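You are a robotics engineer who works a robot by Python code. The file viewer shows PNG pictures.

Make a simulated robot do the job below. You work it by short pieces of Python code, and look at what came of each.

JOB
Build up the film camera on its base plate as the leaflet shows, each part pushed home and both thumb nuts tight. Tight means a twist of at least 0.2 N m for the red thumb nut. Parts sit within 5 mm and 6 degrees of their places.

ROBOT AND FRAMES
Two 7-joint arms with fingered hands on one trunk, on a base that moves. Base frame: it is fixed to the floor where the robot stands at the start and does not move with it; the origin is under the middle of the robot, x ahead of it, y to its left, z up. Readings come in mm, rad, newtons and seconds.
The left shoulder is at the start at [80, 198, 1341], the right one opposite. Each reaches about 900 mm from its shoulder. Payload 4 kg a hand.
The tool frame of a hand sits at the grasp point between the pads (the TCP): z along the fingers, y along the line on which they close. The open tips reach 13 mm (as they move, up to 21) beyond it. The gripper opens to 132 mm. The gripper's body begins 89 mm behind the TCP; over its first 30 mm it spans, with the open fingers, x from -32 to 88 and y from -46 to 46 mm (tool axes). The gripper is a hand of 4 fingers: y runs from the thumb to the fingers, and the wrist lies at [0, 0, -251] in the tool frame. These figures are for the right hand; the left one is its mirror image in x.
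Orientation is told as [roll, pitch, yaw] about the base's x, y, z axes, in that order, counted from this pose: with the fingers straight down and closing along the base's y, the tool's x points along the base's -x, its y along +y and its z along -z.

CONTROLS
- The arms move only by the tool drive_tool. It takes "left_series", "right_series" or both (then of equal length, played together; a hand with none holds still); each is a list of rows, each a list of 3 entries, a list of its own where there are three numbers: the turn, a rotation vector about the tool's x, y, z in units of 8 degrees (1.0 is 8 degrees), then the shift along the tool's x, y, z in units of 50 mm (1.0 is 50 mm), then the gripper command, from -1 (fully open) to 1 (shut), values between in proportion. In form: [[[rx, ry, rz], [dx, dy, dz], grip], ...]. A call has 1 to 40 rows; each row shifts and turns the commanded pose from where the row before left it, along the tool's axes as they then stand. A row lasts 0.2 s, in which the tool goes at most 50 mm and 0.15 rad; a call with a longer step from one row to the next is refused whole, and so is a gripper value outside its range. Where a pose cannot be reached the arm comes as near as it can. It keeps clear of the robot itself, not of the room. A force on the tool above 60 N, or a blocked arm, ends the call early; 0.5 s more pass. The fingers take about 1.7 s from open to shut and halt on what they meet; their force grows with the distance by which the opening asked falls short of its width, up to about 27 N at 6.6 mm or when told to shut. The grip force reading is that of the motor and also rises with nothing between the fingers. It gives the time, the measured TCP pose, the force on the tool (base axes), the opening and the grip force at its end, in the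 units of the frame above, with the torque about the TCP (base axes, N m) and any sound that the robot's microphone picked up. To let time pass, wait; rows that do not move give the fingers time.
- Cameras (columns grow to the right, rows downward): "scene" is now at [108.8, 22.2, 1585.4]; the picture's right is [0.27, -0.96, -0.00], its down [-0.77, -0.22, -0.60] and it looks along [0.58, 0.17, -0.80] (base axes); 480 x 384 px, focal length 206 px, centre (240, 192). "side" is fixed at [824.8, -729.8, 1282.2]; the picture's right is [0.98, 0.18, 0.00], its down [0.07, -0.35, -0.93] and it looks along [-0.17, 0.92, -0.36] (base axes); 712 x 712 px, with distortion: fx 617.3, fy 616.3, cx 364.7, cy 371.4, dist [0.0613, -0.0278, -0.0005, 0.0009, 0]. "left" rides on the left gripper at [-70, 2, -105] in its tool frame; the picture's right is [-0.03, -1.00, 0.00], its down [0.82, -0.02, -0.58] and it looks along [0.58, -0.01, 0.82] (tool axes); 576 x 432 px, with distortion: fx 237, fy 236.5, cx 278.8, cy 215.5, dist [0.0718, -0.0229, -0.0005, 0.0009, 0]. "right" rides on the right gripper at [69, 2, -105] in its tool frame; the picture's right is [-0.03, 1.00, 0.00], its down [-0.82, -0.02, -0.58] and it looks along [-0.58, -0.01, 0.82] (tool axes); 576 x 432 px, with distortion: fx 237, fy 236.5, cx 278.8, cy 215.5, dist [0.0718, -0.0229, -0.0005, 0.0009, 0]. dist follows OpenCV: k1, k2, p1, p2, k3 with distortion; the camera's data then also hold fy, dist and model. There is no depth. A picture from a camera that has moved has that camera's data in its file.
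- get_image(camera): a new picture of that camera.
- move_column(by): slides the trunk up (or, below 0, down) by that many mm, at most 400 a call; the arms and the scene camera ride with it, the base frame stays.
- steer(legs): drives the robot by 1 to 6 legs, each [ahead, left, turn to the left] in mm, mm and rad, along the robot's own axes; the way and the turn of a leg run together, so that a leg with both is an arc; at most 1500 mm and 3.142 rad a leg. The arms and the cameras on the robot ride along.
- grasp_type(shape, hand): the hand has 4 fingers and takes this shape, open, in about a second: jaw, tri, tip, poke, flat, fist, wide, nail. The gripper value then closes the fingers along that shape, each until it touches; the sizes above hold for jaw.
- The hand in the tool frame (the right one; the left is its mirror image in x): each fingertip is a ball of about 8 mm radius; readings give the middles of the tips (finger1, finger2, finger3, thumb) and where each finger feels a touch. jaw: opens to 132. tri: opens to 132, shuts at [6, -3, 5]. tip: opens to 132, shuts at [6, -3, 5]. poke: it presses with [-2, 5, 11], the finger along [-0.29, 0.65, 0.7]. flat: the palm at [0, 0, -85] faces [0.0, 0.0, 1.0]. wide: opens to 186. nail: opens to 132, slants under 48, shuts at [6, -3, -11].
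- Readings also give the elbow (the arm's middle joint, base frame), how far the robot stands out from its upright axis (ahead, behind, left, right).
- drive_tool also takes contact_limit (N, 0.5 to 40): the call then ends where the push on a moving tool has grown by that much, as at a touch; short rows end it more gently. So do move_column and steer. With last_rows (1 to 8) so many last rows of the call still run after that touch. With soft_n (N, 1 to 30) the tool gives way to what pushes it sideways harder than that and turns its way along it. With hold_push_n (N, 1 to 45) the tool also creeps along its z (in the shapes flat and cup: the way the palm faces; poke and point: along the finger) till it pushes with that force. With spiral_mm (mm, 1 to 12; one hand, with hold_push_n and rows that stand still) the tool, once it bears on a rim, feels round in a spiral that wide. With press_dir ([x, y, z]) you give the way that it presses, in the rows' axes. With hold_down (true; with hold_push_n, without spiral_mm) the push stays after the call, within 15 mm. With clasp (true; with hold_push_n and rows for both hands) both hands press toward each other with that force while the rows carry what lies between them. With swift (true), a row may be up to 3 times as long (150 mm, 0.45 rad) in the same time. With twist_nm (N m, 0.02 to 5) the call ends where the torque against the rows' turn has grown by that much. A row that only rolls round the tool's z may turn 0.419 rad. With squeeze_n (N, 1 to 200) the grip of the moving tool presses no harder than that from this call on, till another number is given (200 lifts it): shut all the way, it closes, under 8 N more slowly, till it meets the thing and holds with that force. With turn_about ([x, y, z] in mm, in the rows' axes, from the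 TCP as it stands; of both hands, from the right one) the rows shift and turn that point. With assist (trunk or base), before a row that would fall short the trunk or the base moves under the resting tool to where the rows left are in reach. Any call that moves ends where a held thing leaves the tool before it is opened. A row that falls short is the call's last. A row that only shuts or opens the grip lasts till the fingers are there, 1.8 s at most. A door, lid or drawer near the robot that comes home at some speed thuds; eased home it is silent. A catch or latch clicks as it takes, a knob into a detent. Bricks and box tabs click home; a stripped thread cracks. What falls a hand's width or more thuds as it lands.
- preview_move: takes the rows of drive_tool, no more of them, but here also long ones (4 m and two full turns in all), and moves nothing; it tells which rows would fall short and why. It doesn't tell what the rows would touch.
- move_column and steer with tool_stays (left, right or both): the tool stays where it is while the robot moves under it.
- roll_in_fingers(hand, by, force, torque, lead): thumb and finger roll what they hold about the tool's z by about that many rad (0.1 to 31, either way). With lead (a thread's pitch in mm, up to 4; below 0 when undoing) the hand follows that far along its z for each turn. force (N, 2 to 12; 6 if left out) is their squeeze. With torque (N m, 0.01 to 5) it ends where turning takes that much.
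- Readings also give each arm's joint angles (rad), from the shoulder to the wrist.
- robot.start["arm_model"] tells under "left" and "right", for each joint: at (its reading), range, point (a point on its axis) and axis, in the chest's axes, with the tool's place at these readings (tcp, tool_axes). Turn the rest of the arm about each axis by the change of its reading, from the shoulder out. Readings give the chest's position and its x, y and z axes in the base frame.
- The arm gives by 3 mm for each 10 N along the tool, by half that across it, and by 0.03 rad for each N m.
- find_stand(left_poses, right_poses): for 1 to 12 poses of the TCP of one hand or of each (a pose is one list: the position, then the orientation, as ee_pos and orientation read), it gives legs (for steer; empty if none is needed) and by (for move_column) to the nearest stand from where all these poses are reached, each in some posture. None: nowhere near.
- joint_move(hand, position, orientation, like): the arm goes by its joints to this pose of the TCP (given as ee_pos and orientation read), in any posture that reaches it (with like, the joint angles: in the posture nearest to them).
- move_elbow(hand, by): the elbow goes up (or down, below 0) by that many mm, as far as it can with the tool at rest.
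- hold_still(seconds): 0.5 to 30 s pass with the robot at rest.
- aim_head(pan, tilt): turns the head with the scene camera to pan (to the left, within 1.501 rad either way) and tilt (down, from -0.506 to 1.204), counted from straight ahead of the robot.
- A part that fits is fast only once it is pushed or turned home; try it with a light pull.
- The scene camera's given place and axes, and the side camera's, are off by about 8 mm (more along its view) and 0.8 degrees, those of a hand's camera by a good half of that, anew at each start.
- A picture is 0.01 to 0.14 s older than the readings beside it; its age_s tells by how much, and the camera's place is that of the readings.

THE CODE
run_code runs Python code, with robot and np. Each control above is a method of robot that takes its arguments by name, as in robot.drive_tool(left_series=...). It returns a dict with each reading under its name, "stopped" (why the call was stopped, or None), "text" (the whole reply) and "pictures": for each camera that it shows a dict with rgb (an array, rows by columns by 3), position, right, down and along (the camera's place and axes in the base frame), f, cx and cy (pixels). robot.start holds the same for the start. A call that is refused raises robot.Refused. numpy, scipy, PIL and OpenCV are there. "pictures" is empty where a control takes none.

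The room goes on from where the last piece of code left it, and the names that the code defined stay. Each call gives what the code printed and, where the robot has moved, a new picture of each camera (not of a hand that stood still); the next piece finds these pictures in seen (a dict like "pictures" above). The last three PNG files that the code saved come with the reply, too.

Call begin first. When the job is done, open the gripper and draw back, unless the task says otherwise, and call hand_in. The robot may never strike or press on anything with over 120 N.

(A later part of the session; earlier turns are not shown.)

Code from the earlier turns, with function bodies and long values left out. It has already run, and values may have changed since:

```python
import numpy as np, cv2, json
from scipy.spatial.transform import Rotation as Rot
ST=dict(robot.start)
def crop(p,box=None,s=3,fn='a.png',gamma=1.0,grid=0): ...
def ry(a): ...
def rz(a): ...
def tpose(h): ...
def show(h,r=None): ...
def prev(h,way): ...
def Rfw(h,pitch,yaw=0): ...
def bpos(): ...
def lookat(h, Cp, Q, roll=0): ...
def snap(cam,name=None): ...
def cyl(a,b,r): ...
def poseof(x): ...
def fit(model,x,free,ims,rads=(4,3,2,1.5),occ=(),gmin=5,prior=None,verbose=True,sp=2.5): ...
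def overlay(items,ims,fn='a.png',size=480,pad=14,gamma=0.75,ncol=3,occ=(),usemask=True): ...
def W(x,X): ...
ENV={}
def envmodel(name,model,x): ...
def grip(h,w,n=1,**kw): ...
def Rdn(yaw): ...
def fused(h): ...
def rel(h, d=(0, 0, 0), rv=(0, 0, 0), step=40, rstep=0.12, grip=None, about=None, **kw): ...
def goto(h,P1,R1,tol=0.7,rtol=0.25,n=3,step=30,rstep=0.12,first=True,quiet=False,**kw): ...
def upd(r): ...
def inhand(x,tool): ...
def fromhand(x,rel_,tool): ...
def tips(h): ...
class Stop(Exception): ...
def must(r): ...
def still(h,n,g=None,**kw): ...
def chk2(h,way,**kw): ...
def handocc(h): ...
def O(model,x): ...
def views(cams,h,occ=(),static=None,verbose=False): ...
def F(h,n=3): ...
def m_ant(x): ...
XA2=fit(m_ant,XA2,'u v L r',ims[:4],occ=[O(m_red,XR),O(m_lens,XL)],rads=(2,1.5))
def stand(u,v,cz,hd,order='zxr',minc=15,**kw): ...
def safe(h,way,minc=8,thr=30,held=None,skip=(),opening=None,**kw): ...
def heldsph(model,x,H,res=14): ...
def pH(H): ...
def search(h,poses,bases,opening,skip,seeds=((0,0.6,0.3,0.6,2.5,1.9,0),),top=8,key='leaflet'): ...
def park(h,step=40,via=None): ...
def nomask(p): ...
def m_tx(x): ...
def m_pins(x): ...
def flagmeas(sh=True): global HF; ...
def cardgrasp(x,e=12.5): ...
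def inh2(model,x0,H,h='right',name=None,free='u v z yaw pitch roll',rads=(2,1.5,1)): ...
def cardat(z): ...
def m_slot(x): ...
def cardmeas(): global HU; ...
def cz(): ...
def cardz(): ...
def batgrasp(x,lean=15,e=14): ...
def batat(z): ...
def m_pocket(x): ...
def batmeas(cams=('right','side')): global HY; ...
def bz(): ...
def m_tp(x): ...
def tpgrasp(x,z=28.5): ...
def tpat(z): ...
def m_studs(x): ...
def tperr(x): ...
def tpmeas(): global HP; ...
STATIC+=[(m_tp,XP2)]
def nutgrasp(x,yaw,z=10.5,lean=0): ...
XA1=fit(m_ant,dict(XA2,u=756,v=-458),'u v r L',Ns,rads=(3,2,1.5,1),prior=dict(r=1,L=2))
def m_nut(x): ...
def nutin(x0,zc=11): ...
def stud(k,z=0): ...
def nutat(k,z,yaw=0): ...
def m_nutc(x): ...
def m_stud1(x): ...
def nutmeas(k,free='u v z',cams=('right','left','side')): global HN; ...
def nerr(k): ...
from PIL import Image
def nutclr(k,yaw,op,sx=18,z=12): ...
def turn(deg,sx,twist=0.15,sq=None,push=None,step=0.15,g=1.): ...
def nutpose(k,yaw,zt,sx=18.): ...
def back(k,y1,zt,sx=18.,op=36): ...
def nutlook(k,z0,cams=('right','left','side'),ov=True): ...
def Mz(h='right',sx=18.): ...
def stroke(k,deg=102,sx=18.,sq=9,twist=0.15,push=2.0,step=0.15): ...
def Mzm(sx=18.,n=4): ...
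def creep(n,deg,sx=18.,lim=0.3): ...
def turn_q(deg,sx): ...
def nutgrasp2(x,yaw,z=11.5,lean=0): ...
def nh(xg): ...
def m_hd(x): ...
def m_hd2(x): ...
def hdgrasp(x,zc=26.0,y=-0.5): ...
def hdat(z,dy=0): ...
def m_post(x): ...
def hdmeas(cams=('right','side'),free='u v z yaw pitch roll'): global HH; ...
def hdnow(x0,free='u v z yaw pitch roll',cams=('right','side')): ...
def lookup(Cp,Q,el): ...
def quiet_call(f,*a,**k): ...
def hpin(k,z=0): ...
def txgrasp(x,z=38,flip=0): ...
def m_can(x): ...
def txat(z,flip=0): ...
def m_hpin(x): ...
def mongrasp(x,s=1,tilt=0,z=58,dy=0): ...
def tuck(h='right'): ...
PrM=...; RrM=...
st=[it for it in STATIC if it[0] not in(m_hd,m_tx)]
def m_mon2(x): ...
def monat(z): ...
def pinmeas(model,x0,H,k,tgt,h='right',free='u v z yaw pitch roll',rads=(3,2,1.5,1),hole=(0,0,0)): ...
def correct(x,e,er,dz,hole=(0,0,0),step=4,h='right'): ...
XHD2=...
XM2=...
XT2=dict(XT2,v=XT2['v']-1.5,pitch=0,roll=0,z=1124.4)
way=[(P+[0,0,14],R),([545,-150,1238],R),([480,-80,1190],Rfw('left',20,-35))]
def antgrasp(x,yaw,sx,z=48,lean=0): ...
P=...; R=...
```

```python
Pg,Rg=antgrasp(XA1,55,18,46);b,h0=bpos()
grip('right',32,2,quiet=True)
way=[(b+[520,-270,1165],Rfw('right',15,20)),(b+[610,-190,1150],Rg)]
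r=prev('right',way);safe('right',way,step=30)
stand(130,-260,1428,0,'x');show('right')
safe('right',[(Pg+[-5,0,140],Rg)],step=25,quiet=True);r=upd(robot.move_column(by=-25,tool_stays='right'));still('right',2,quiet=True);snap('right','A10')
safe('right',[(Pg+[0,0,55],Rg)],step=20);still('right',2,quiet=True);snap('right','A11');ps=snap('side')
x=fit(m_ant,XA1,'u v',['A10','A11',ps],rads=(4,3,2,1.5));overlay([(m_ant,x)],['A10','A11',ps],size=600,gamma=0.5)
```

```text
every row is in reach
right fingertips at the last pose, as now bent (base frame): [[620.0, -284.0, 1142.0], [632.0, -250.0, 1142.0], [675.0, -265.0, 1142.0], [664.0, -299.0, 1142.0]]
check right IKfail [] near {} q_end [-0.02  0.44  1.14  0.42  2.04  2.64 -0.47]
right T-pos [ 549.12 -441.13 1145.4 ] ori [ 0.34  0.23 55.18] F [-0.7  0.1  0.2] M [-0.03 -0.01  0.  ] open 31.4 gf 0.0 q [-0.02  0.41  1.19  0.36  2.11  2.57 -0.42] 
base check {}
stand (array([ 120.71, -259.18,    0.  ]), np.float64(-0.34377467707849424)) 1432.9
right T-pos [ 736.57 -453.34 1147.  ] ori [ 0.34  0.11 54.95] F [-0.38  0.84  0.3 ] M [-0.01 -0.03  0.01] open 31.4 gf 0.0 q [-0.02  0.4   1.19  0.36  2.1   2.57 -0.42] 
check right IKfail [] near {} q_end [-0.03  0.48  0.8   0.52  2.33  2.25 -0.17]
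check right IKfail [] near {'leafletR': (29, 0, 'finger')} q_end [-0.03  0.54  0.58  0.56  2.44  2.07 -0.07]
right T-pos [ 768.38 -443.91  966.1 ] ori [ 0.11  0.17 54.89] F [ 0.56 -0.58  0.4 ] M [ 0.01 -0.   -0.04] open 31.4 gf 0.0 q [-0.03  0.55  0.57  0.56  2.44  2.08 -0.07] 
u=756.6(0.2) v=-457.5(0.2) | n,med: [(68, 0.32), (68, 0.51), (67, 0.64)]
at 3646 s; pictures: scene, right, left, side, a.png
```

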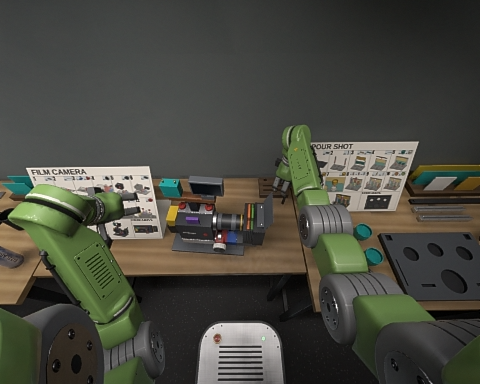

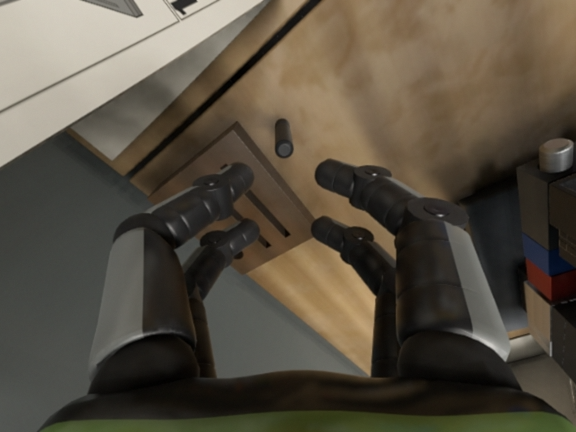

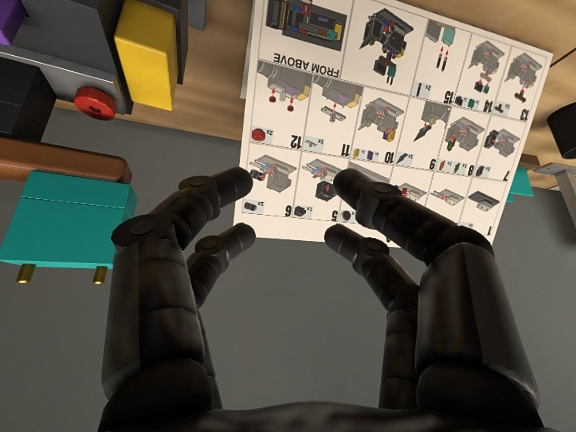

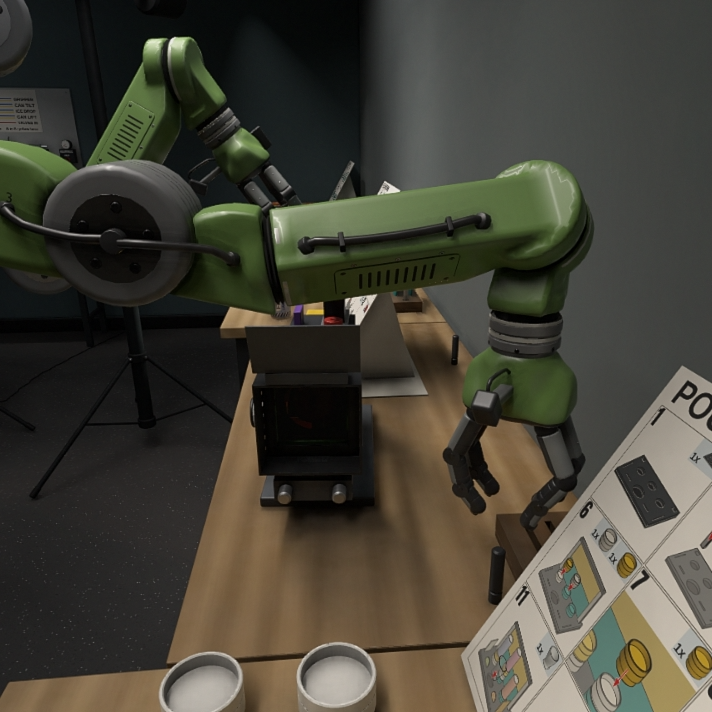

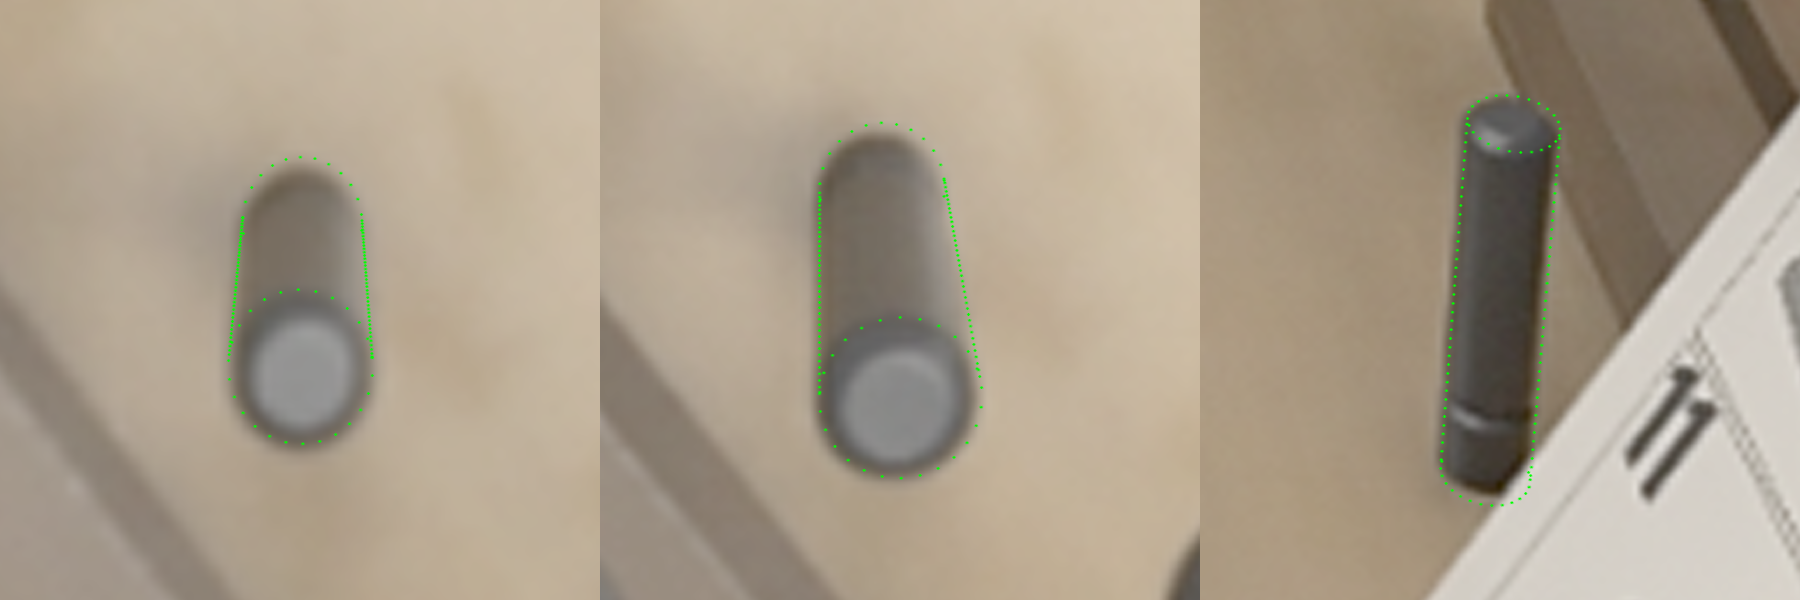

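```python
XA1=x;envmodel('ant1',m_ant,XA1)
def antin(h,x0,zc=46,ov=True):
    p=nomask(snap(h));x=fit(m_ant,x0,'u v',[p],rads=(3,2,1.5,1),verbose=False,gmin=3);P,R=p['tool'];c=R.T@(W(x,[0,0,zc])-P);print('antenna in tool',c.round(2),'tips',ST[h+'_fingertips'])
    if ov: overlay([(m_ant,x)],[p],size=600,pad=30,gamma=0.5)
    return x,c,p
Pg,Rg=antgrasp(XA1,55,18,46);chk2('right',[(Pg,Rg)],thr=50,skip=('table','ant1'));f0=F('right')
goto('right',Pg+[0,0,28],Rg,step=8);x,c,p=antin('right',XA1);Pg,Rg=antgrasp(x,55,18,46)
goto('right',Pg,Rg,step=4,contact_limit=3,tol=0.6);x,c,p=antin('right',x);print(F('right')-f0)
```

```text
check right IKfail [] near {'leafletR': (28, 0, 'finger'), 'holder': (11, 0, 'finger')} q_end [-0.03  0.61  0.4   0.55  2.54  1.87  0.04]
right at [ 766.27 -441.81  938.23] err [ 0.64 -0.92  0.27] [-0.23  0.13 -0.2 ] F [-0.07 -1.33  0.8 ] q [-0.03  0.56  0.5   0.58  2.49  1.99 -0.02] chestz 1404.3
antenna in tool [18.71 -0.56 32.64] tips [[18.4, 23.7, 3.8], [-17.9, 23.8, 5.4], [-19.1, -23.8, 4.6], [18.2, -23.6, 4.8]]
right at [ 766.17 -442.95  910.29] err [0.28 0.33 0.21] [ 0.09 -0.04  0.05] F [ 0.03 -0.63 -0.3 ] q [-0.03  0.6   0.4   0.56  2.54  1.89  0.04] chestz 1404.3
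antenna in tool [17.3  -0.42  4.81] tips [[18.4, 23.7, 3.8], [-17.9, 23.8, 5.4], [-19.1, -23.8, 4.6], [18.2, -23.6, 4.8]]
[ 0.29 -0.12  0.22]
at 3658 s; pictures: scene, right, side, a.png
```

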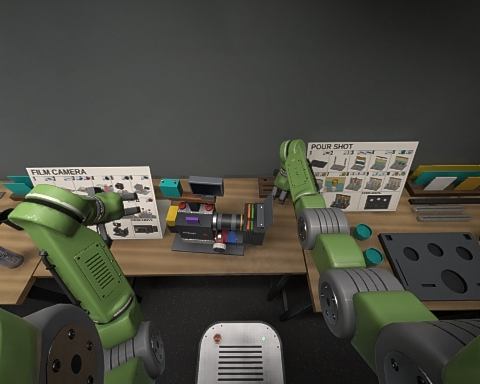

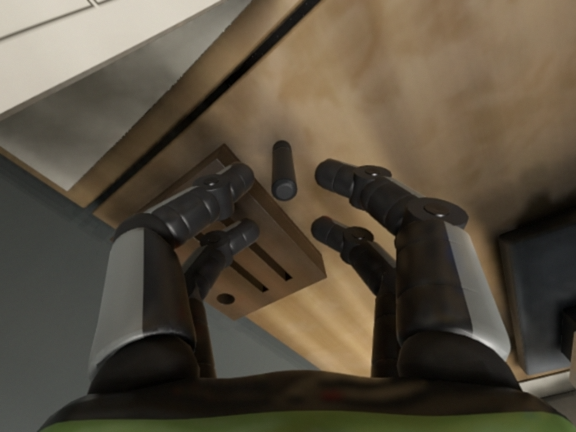

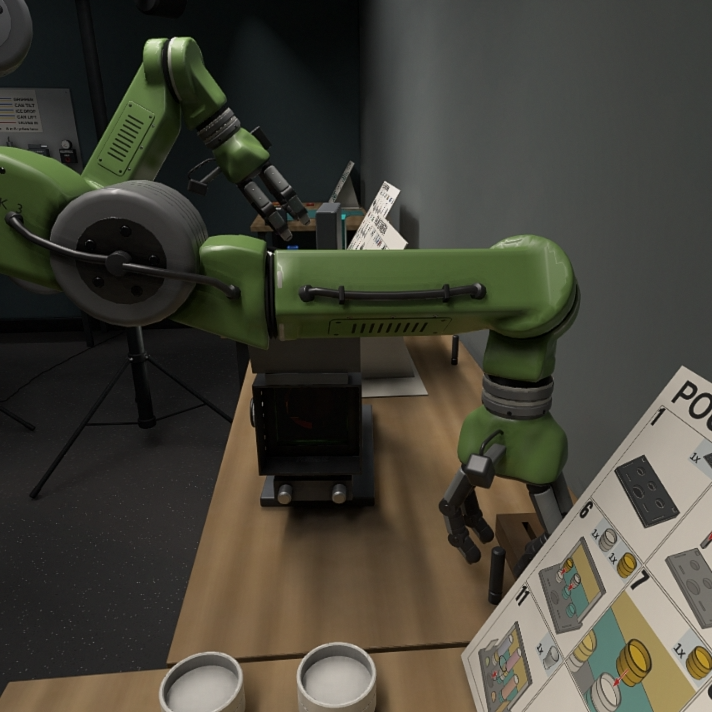

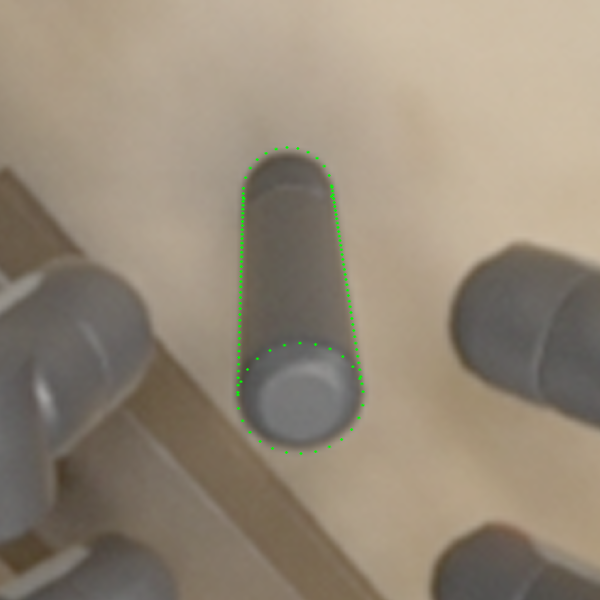

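```python
grip('right',17,3,quiet=True);x,c,p=antin('right',x,ov=False)
grip('right',None,5,squeeze_n=6);tips('right');print(F('right')-f0)
must(rel('right',[0,0,12],step=4));tips('right')
def anth(h,H,cams=None,free='u v z pitch roll',ov=True):
    p=nomask(snap(h));ims=[p]+[snap(c) for c in (cams or [])];xg=fromhand(XA1,H,p['tool'])
    x=fit(m_ant,xg,free,ims,rads=(3,2,1.5,1),gmin=3,prior=dict(u=2,v=2,z=1,pitch=3,roll=3),verbose=False);H=inhand(x,p['tool'])
    print('bottom',H[0].round(1),'at pinch',(H[0]+H[1][:,2]*46).round(1),'axis',np.degrees(H[1][:2,2]).round(1))
    if ov: overlay([(m_ant,x)],ims,size=600,pad=25,gamma=0.5)
    return H
HA=anth('right',(np.array([17.5,0,50.8]),np.diag([-1.,1,-1])),['side'])
```

```text
antenna in tool [17.17 -0.09  4.81] tips [[17.6, 17.1, 4.4], [-18.0, 16.1, 5.1], [-17.9, -16.1, 4.7], [18.6, -17.8, 5.7]]
right T-pos [ 765.7  -443.46  911.  ] ori [ 0.06  0.17 54.95] F [ 0.33  1.15 -0.9 ] M [ 0.01 -0.    0.  ] open 5.2 gf 3.3 q [-0.03  0.6   0.4   0.56  2.54  1.89  0.04] 
tips [[17.8, 13.0, 5.1], [-18.1, 5.4, 3.5], [-17.6, -7.3, 3.5], [18.2, -11.0, 5.3]] touch [[16.9, 7.6, 4.5], None, None, [16.6, -4.6, 3.8]]
[-0.21 -0.08  0.13]
right T-pos [ 765.66 -444.7   923.1 ] ori [ 0.06  0.17 54.95] F [-0.33  0.3   0.2 ] M [ 0.   -0.06  0.02] open 3.4 gf 6.0 q [-0.03  0.58  0.44  0.57  2.51  1.93  0.01] 
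tips [[18.3, 12.5, 5.6], [-17.8, 6.0, 5.2], [-18.4, -6.1, 5.3], [18.6, -10.7, 6.1]] touch [[17.4, 7.4, 5.3], None, None, [17.2, -4.1, 5.7]]
bottom [16.6  0.4 50. ] at pinch [17.4  0.7  4. ] axis [1.  0.4]
at 3663 s; pictures: scene, right, side, a.png
```

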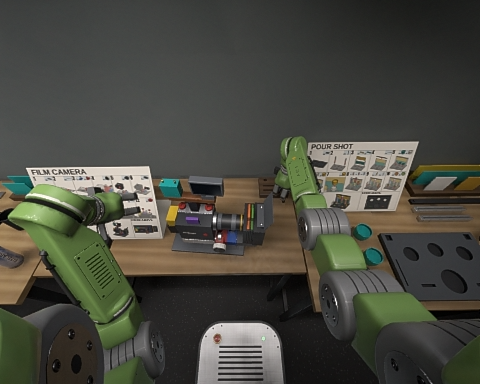

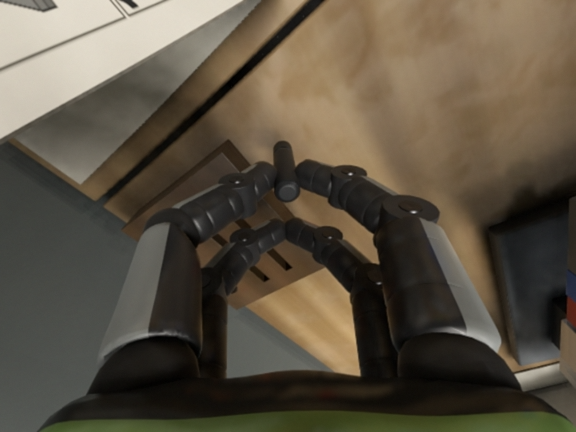

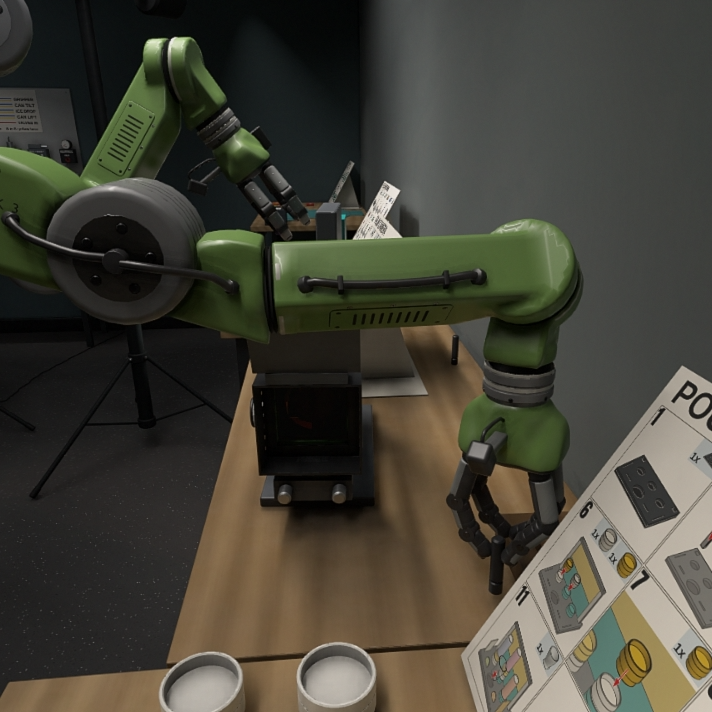

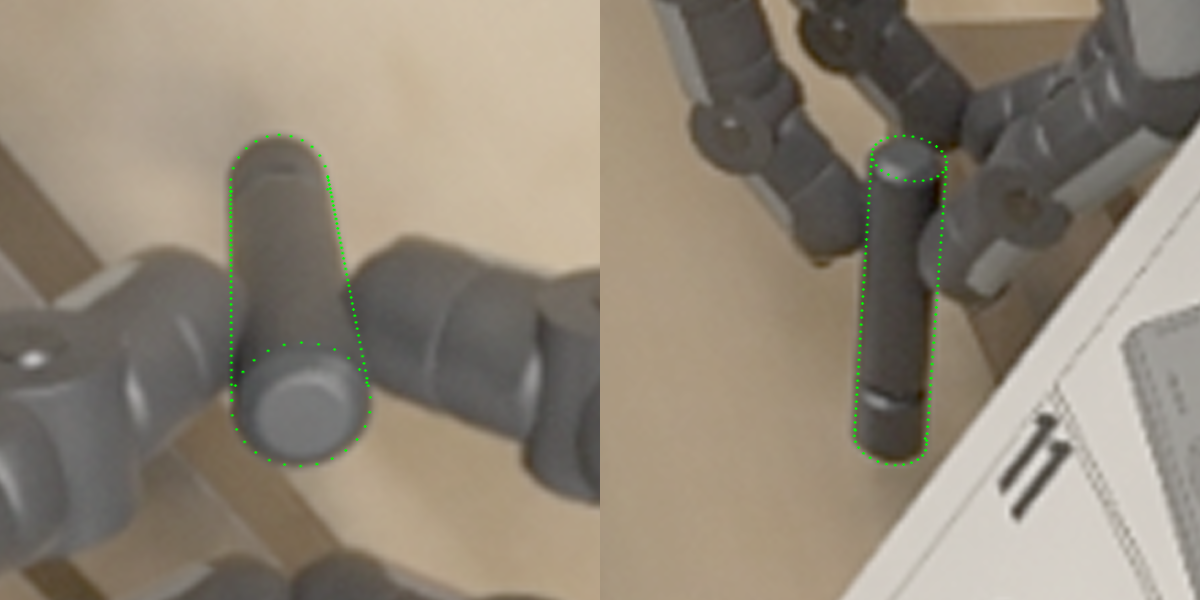

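```python
must(rel('right',[0,0,-9],step=3,quiet=True));p0=snap('right')
for k in range(2):
    for d in ([-8,0,0],[8,0,0],[0,8,0],[0,-8,0]): must(rel('right',d,step=8,quiet=True))
    r=upd(robot.hold_still(seconds=8));tips('right');HA=anth('right',HA,['side'],ov=False)
p1=snap('right');Image.fromarray(np.hstack([crop(q,(250,130,325,215),8,None,gamma=0.5) for q in(p0,p1)])).save('a.png')
```

```text
tips [[18.3, 12.5, 5.6], [-17.9, 5.7, 4.1], [-17.6, -5.1, 3.2], [18.6, -10.7, 6.1]] touch [[16.6, 6.3, 5.1], None, None, [17.1, -6.1, 5.9]]
bottom [16.6  0.5 49.8] at pinch [17.3  0.7  3.8] axis [1.  0.2]
tips [[18.4, 13.2, 4.6], [-17.9, 5.7, 4.1], [-17.6, -5.1, 3.2], [18.6, -10.7, 6.1]] touch [[17.4, 7.3, 4.1], None, None, [16.7, -4.9, 5.5]]
bottom [16.9  0.5 48.6] at pinch [18.1  0.8  2.6] axis [1.5 0.3]
at 3685 s; pictures: scene, right, side, a.png
```

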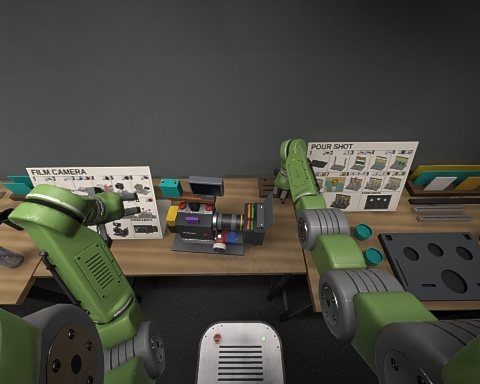

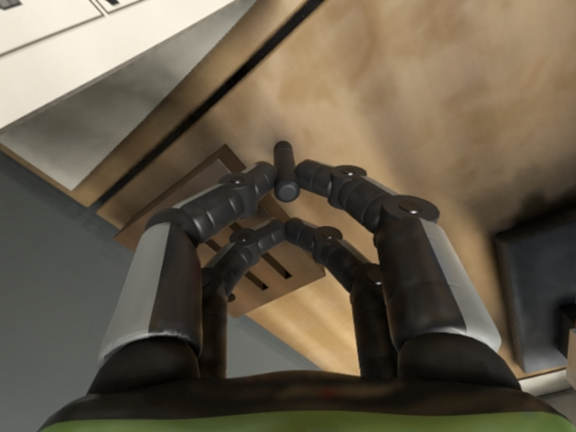

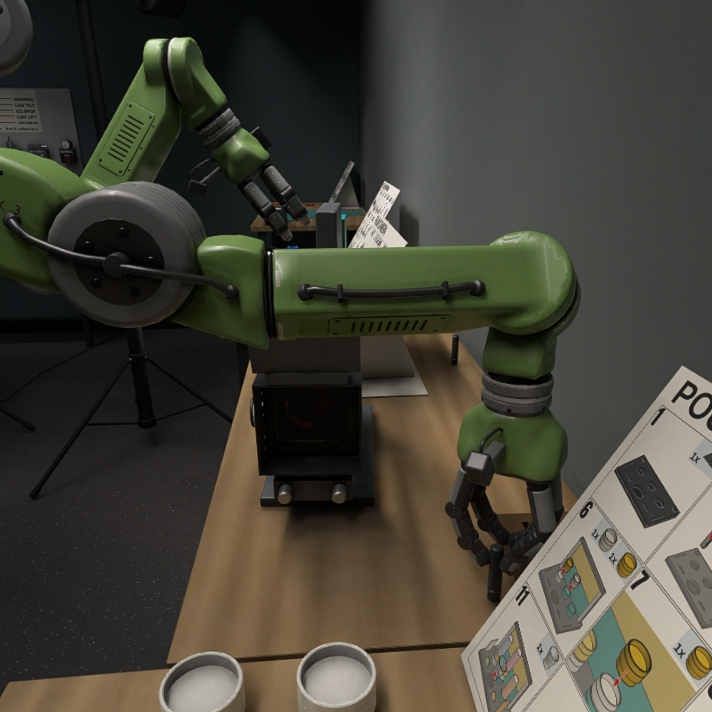

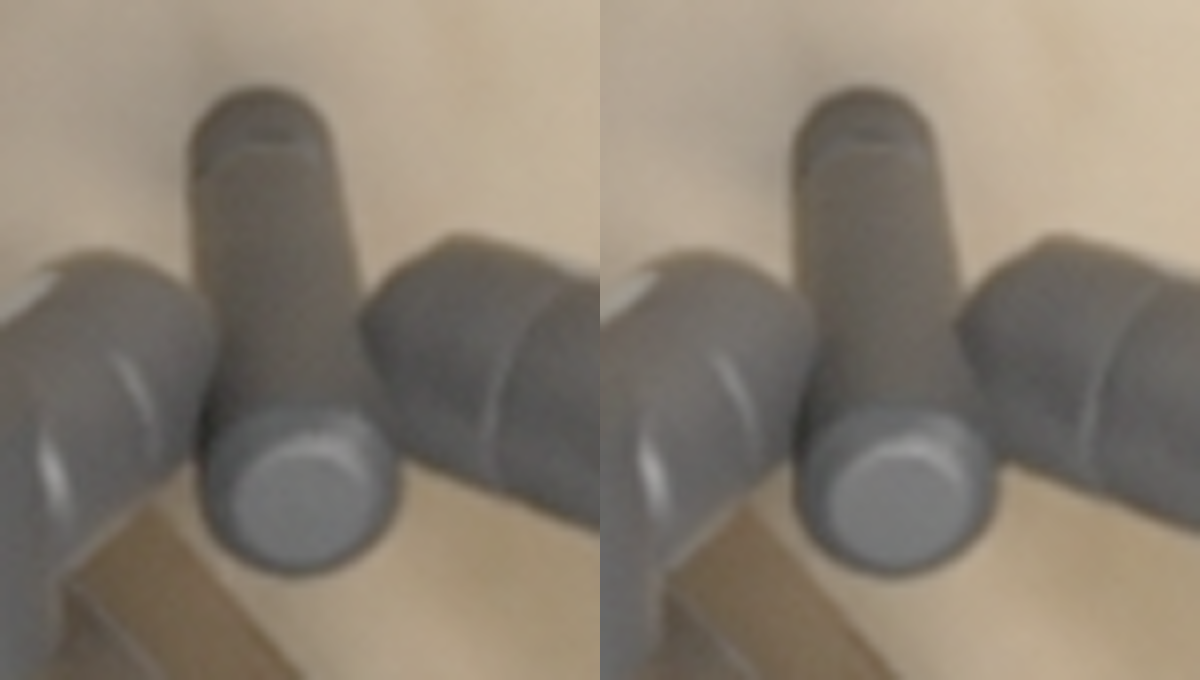

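```python
ENV.pop('ant1',None);HA=(np.array([16.7,0.5,49.8]),HA[1]);hs=heldsph(m_ant,XA1,HA)
safe('right',[([755,-440,1000],Rg),([735,-440,1100],Rg)],step=22,held=hs,quiet=True)
stand(120,-259,1428,0,'z',held={'right':hs})
safe('right',[([725,-440,1195],Rg)],step=20,held=hs)
stand(-100,-259,1428,0,'x',held={'right':hs});show('right');tips('right')
stand(-100,30,1428,0,'x',held={'right':hs});show('right');tips('right')
def tpin(s,z=0): return W(XT2,[s*XT2['px'],0,XT2['h']+z])
print(tpin(-1),tpin(1),XT2['yaw'])
Rn=Rdn(85);Pn=tpin(-1,10.6+8)-Rn@HA[0]
o=search('right',[(Pn,Rn),(Pn+[0,0,-20],Rn)],[(u,v,1428,0) for u in(-70,-50,-30) for v in(-60,-20,30)],12,('table',),seeds=((0,0.9,0.7,0.3,2.1,2.6,-0.8),),key='mon',top=5)
```

```text
check right IKfail [] near {'table': (16, 0, 'held'), 'holder': (26, 0, 'finger')} q_end [-0.04  0.38  1.09  0.5   2.09  2.58 -0.41]
base check {}
stand (array([ 120.52, -259.12,    0.  ]), np.float64(-0.34377467707849424)) 1429.9
check right IKfail [] near {} q_end [-0.04  0.44  1.33  0.26  1.97  2.73 -0.53]
right T-pos [ 723.17 -440.89 1193.8 ] ori [ 0.06  0.23 54.89] F [-0.15  0.56 -0.8 ] M [-0.01  0.04  0.04] open 3.4 gf 6.2 q [-0.04  0.43  1.33  0.26  1.96  2.74 -0.54] 
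base check {}
stand (array([ -96.2 , -257.28,    0.  ]), np.float64(-0.458366236104659)) 1430.3
right T-pos [ 497.61 -439.43 1197.8 ] ori [ 0.06  0.17 55.  ] F [ 0.52 -0.36 -0.3 ] M [0.   0.04 0.03] open 3.4 gf 6.6 q [-0.04  0.44  1.34  0.25  1.96  2.74 -0.54] 
tips [[18.5, 11.9, 4.5], [-17.9, 5.7, 4.1], [-17.6, -5.1, 3.2], [18.6, -10.7, 6.1]] touch [[17.0, 6.5, 4.9], None, None, [16.8, -6.0, 6.0]]
base check {}
stand (array([-100.21,   28.91,    0.  ]), np.float64(0.0)) 1430.2
right T-pos [ 497.81 -152.68 1195.2 ] ori [ 0.23  0.11 55.12] F [-0.44 -0.08 -1.1 ] M [ 0.   -0.02  0.  ] open 3.4 gf 6.6 q [-0.04  0.43  1.34  0.25  1.96  2.74 -0.54] 
tips [[18.5, 11.9, 4.5], [-17.9, 5.7, 4.1], [-17.6, -5.1, 3.2], [18.6, -10.7, 6.1]] touch [[16.3, 7.4, 5.4], None, None, [17.6, -5.6, 5.9]]
[ 622.04  -75.47 1178.7 ] [ 625.03  -39.6  1178.7 ] 85.23145989992088
(-50, -60, 1428, 0) {'tx': 26, 'mon': 39} 0.31 [-0.33  1.32  0.27  0.34  2.15  2.5  -0.58] [-0.33  1.27  0.27  0.38  2.17  2.48 -0.56]
(-70, -20, 1428, 0) {'tx': 26, 'mon': 39} 0.3 [-0.26  1.43  0.12  0.33  2.22  2.42 -0.58] [-0.26  1.37  0.14  0.37  2.23  2.4  -0.57]
(-50, -20, 1428, 0) {'tx': 26, 'mon': 39} 0.27 [-0.27  1.2   0.45  0.31  2.1   2.57 -0.69] [-0.27  1.15  0.45  0.35  2.12  2.54 -0.67]
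(-70, 30, 1428, 0) {'tx': 26, 'mon': 39} 0.26 [-0.18  1.29  0.34  0.3   2.16  2.49 -0.72] [-0.18  1.24  0.34  0.33  2.18  2.47 -0.7 ]
(-30, -60, 1428, 0) {'tx': 26, 'mon': 39} 0.23 [-0.34  1.13  0.54  0.32  2.05  2.63 -0.67] [-0.34  1.08  0.53  0.37  2.07  2.6  -0.65]
at 3694 s; pictures: scene, right, left, side
```

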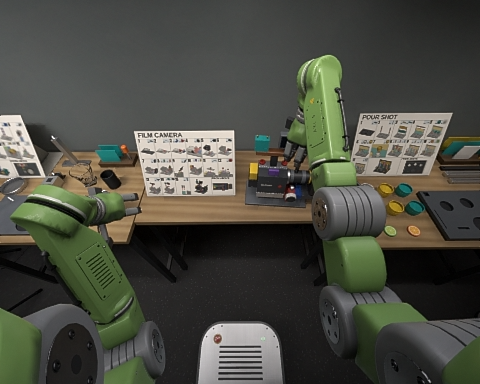

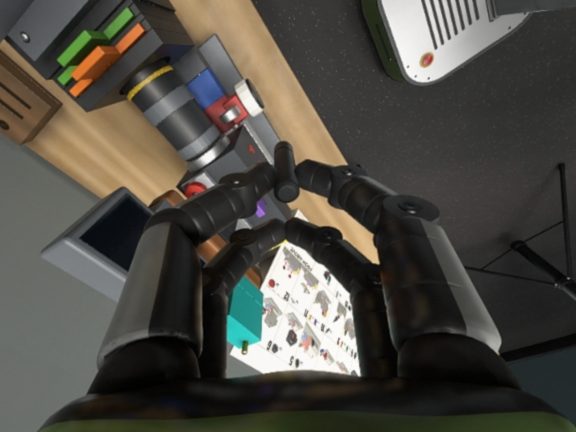

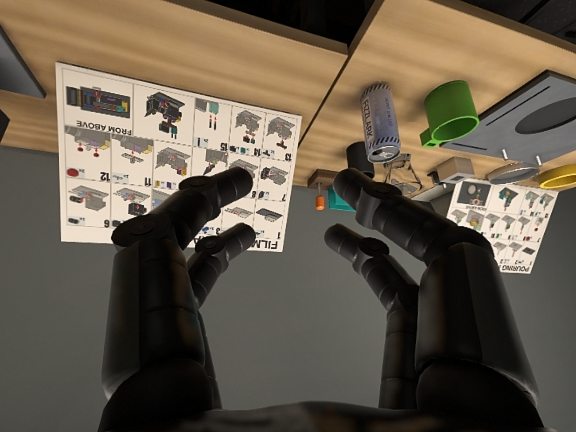

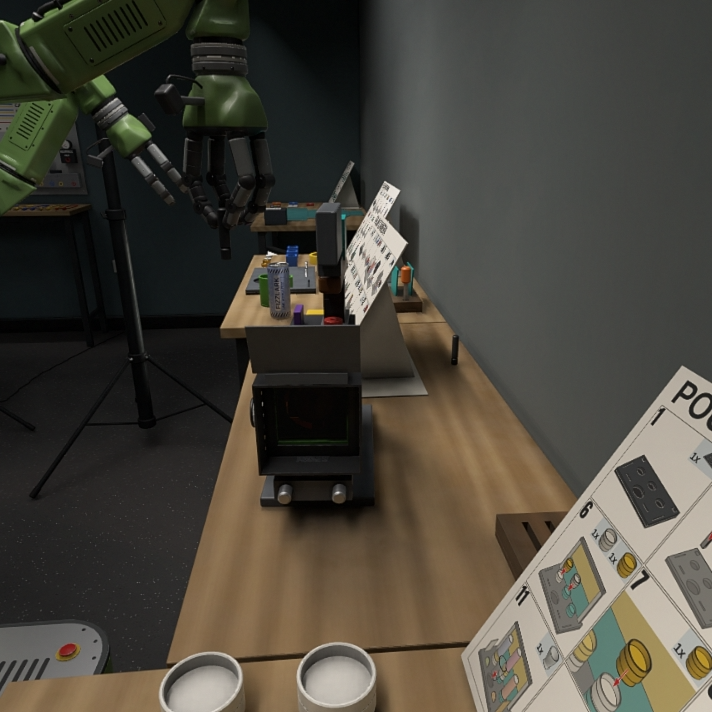

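```python
way=[([520,-50,1225],Rdn(75)),([525,-5,1255],Rn)];r=prev('right',way);safe('right',way,step=20,held=hs)
stand(-55,-20,1428,0,'x',held={'right':hs});show('right')
Pn=tpin(-1,10.6+14)-Rn@HA[0];r=prev('right',[(Pn,Rn)]);safe('right',[(Pn,Rn)],step=12,held=hs);tips('right')
grip('left',70,2,quiet=True)
for roll in (0,15,-15,30):
    PlA,RlA=lookat('left',[435,-30,1172],[622,-72,1190],roll)
    wayL=[([420,200,1150],Rfw('left',45,-15)),(PlA+[-40,30,0],RlA),(PlA,RlA)]
    r=quiet_call(prev,'left',wayL);f_,w,qs=quiet_call(chk2,'left',wayL,thr=50);ok='every row' in r['text'];print(roll,PlA,ok,f_,{k:v[0] for k,v in w.items()})
    if ok and not f_ and min([v[0] for v in w.values()]+[99])>15: break
else: raise Stop('none')
safe('left',wayL,step=30);still('left',2,quiet=True)
```

```text
every row is in reach
right fingertips at the last pose, as now bent (base frame): [[496.0, 122.0, 1250.0], [495.0, 159.0, 1251.0], [507.0, 161.0, 1251.0], [518.0, 126.0, 1249.0]]
check right IKfail [] near {} q_end [-0.3   0.9   1.    0.1   2.03  2.66 -0.73]
right T-pos [ 523.5    -1.11 1254.9 ] ori [-0.06  0.17 84.86] F [-0.1   0.03  0.2 ] M [ 0.02  0.02 -0.02] open 3.4 gf 6.1 q [-0.3   0.88  1.01  0.13  1.99  2.7  -0.77] 
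base check {}
stand (array([-59.37, -20.39,   0.  ]), np.float64(-0.34377467707849424)) 1428.3
right T-pos [ 574.16  -54.25 1252.  ] ori [ 0.23 -0.06 84.86] F [-0.4 -0.3 -0.6] M [ 0.04 -0.07  0.01] open 3.4 gf 6.2 q [-0.3   0.88  1.    0.13  1.99  2.7  -0.77] 
every row is in reach
right fingertips at the last pose, as now bent (base frame): [[602.0, 98.0, 1251.0], [601.0, 134.0, 1251.0], [613.0, 136.0, 1252.0], [625.0, 102.0, 1250.0]]
check right IKfail [] near {'tx': (14, 0, 'held')} q_end [-0.27  1.22  0.48  0.26  2.12  2.54 -0.67]
right T-pos [ 619.76  -54.79 1255.5 ] ori [-0.11  0.29 84.91] F [ 0.23 -0.27  0.1 ] M [ 0.04 -0.02 -0.05] open 3.4 gf 6.3 q [-0.27  1.21  0.49  0.25  2.11  2.55 -0.67] 
tips [[18.5, 11.9, 4.5], [-17.9, 5.7, 4.1], [-17.6, -5.1, 3.2], [18.6, -10.7, 6.1]] touch [[17.5, 6.6, 5.2], None, None, [17.0, -6.0, 5.9]]
0 [ 556.54  -56.67 1181.36] True [] {'tx': 29, 'mon': 42, 'hand_right': 48}
check left IKfail [] near {'tx': (29, 2, 'finger')} q_end [-0.51  0.01  0.5   1.79  2.48  1.5   1.38]
left T-pos [ 556.48  -57.52 1179.9 ] ori [  5.39  60.1  170.75] F [0.96 0.45 0.3 ] M [ 0.   -0.02  0.  ] open 69.1 gf 0.1 q [-0.5   0.    0.49  1.8   2.49  1.5   1.37]
at 3707 s; pictures: scene, right, left, side
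```

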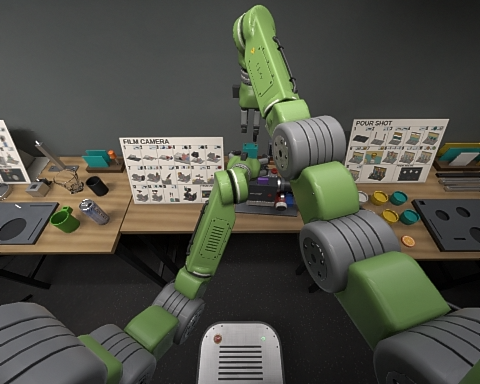

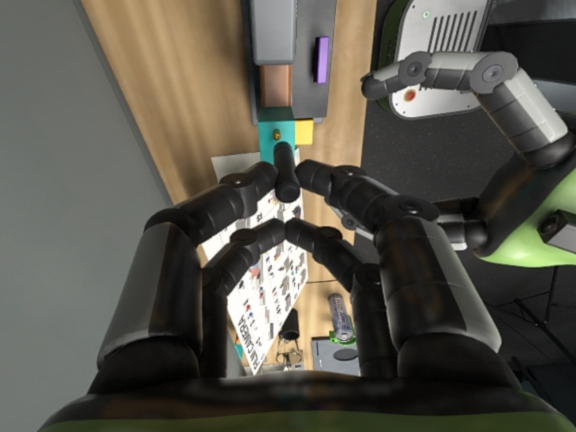

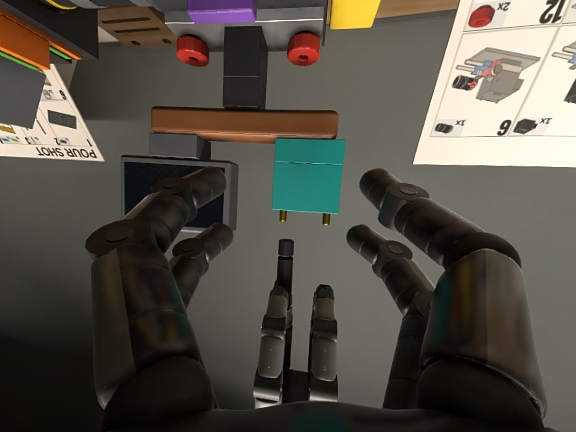

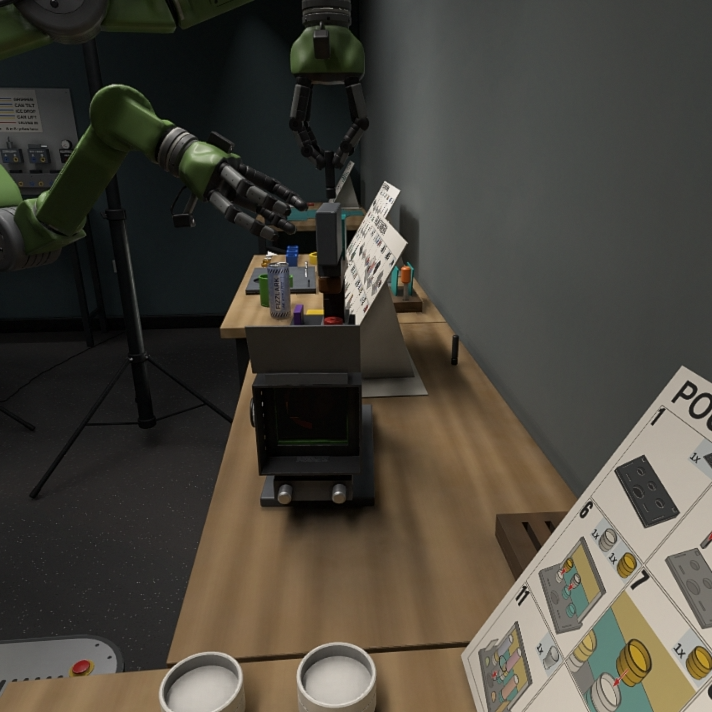

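```python
xa=fromhand(XA1,HA,fused('right'))
ims,oc=views(['right','left'],'right',occ=[O(m_ant,xa),handocc('left')]);nomask(ims[0])
XT2=fit(m_tx,XT2,'u v z yaw pitch roll ph',ims,occ=oc,rads=(4,3,2,1.5,1),prior=dict(u=2,v=2,z=1,yaw=1.5,pitch=1.5,roll=1.5,ph=1));envmodel('tx',m_tx,XT2)
overlay([(m_tx,XT2)],ims,size=600,fn='b.png',occ=oc)
def m_tpin(x): s=x['s'];return [cyl([s*x['px'],0,x['h']],[s*x['px'],0,x['h']+x['ph']],x['pr'])]
def antmeas(h,H,s,extra=()):
    o='left' if h=='right' else 'right';xg=fromhand(XA1,H,fused(h))
    ims,oc=views([h,o],h,occ=[O(m_ant,xg),handocc(o)]+list(extra),static=[(m_tx,XT2),(m_mon2,XM2),(m_hd,XHD2)]);nomask(ims[0])
    x=fit(m_ant,xg,'u v z pitch roll',ims,occ=oc[:1],rads=(3,2,1.5,1),gmin=3,prior=dict(u=2,v=2,z=2,pitch=2,roll=2),verbose=False)
    p_=fit(m_tpin,dict(XT2,s=s),'u v',ims,occ=oc[:1]+[O(m_ant,x)],rads=(1.5,1),gmin=3,prior=dict(u=.7,v=.7),verbose=False)
    H=inhand(x,ims[0]['tool']);e=W(x,[0,0,0])-W(p_,[s*p_['px'],0,p_['h']+p_['ph']]);ax=poseof(x)[1][:,2];a0=poseof(XT2)[1][:,2];er=np.degrees(np.cross(a0,ax))
    print('foot-pintip',e.round(2),'tilt',er.round(1),'pin shift',(W(p_,[0,0,0])-W(XT2,[0,0,0])).round(2),'H',H[0].round(1))
    overlay([(m_ant,x),(m_tpin,p_)],ims,size=700,pad=6,occ=oc[:1],gamma=0.55);return x,e,er,H,ims
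x,e,er,HA,ims=antmeas('right',HA,-1)
```

```text
u=624.0(0.7) v=-57.6(0.3) z=1124.1(0.2) yaw=84.8(0.8) pitch=-0.1(0.3) roll=0.1(0.8) ph=10.5(0.4) | n,med: [(101, 0.3), (121, 0.45)]
foot-pintip [-3.62  5.06 16.33] tilt [ 0.4 -1.3 -0. ] pin shift [-0.02  0.19  0.  ] H [15.7  0.4 50.1]
at 3707 s; pictures: b.png, a.png
```

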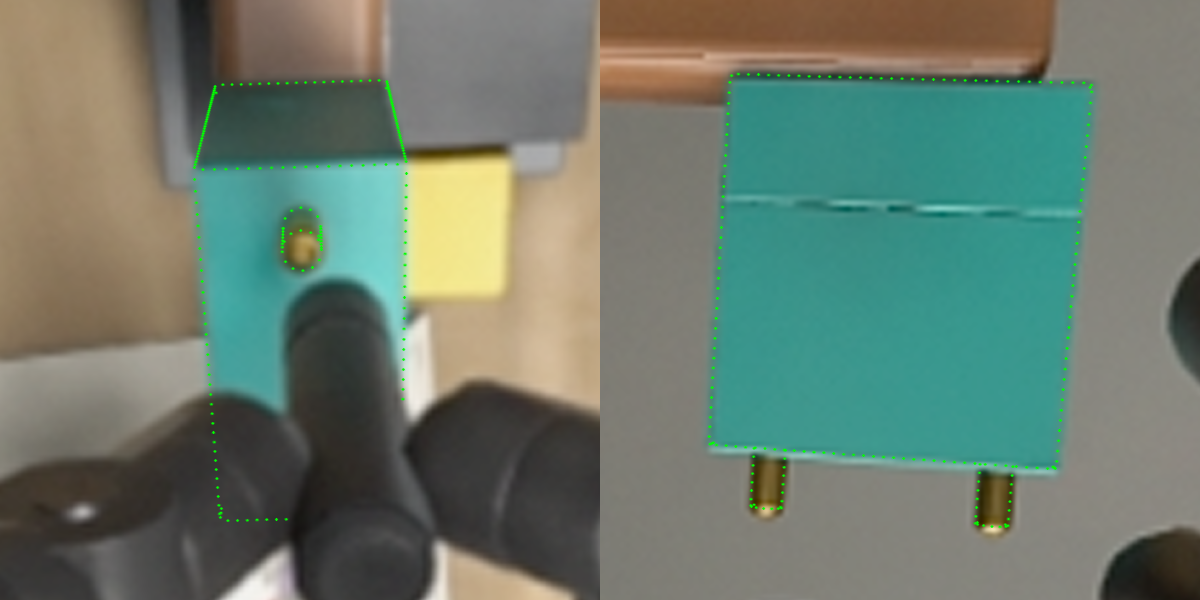

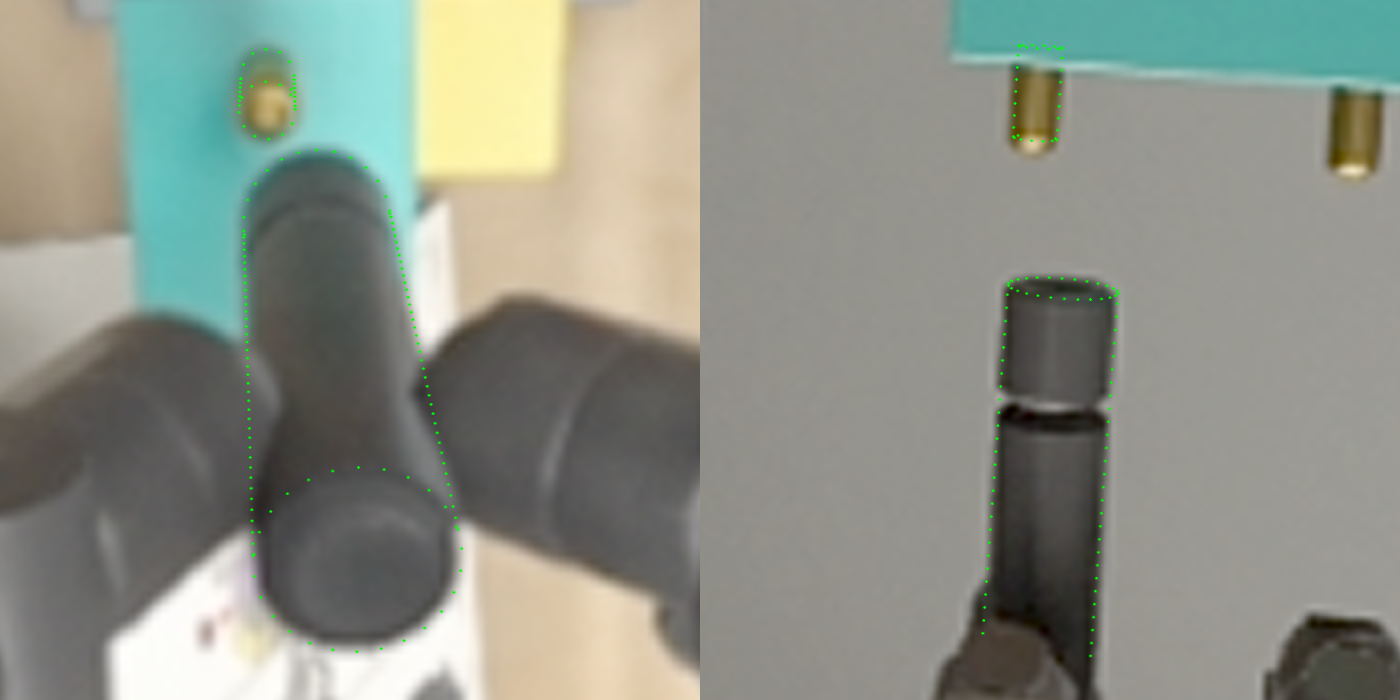

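```python
correct(x,e,er,5.5,h='right');XT2['ph']=11.7
x,e,er,HA,ims=antmeas('right',HA,-1)
```

```text
right at [ 625.22  -59.05 1245.08] err [-0.   -0.15 -0.76] [ 0.12  0.03 -0.04] F [0.73 0.   0.1 ] q [-0.26  1.27  0.38  0.26  2.14  2.51 -0.65] chestz 1429.2
foot-pintip [-0.32 -0.34  4.97] tilt [-0.5  0.3  0. ] pin shift [-0.21  0.16  0.  ] H [16.2  0.9 50.3]
at 3712 s; pictures: scene, right, side, a.png
```

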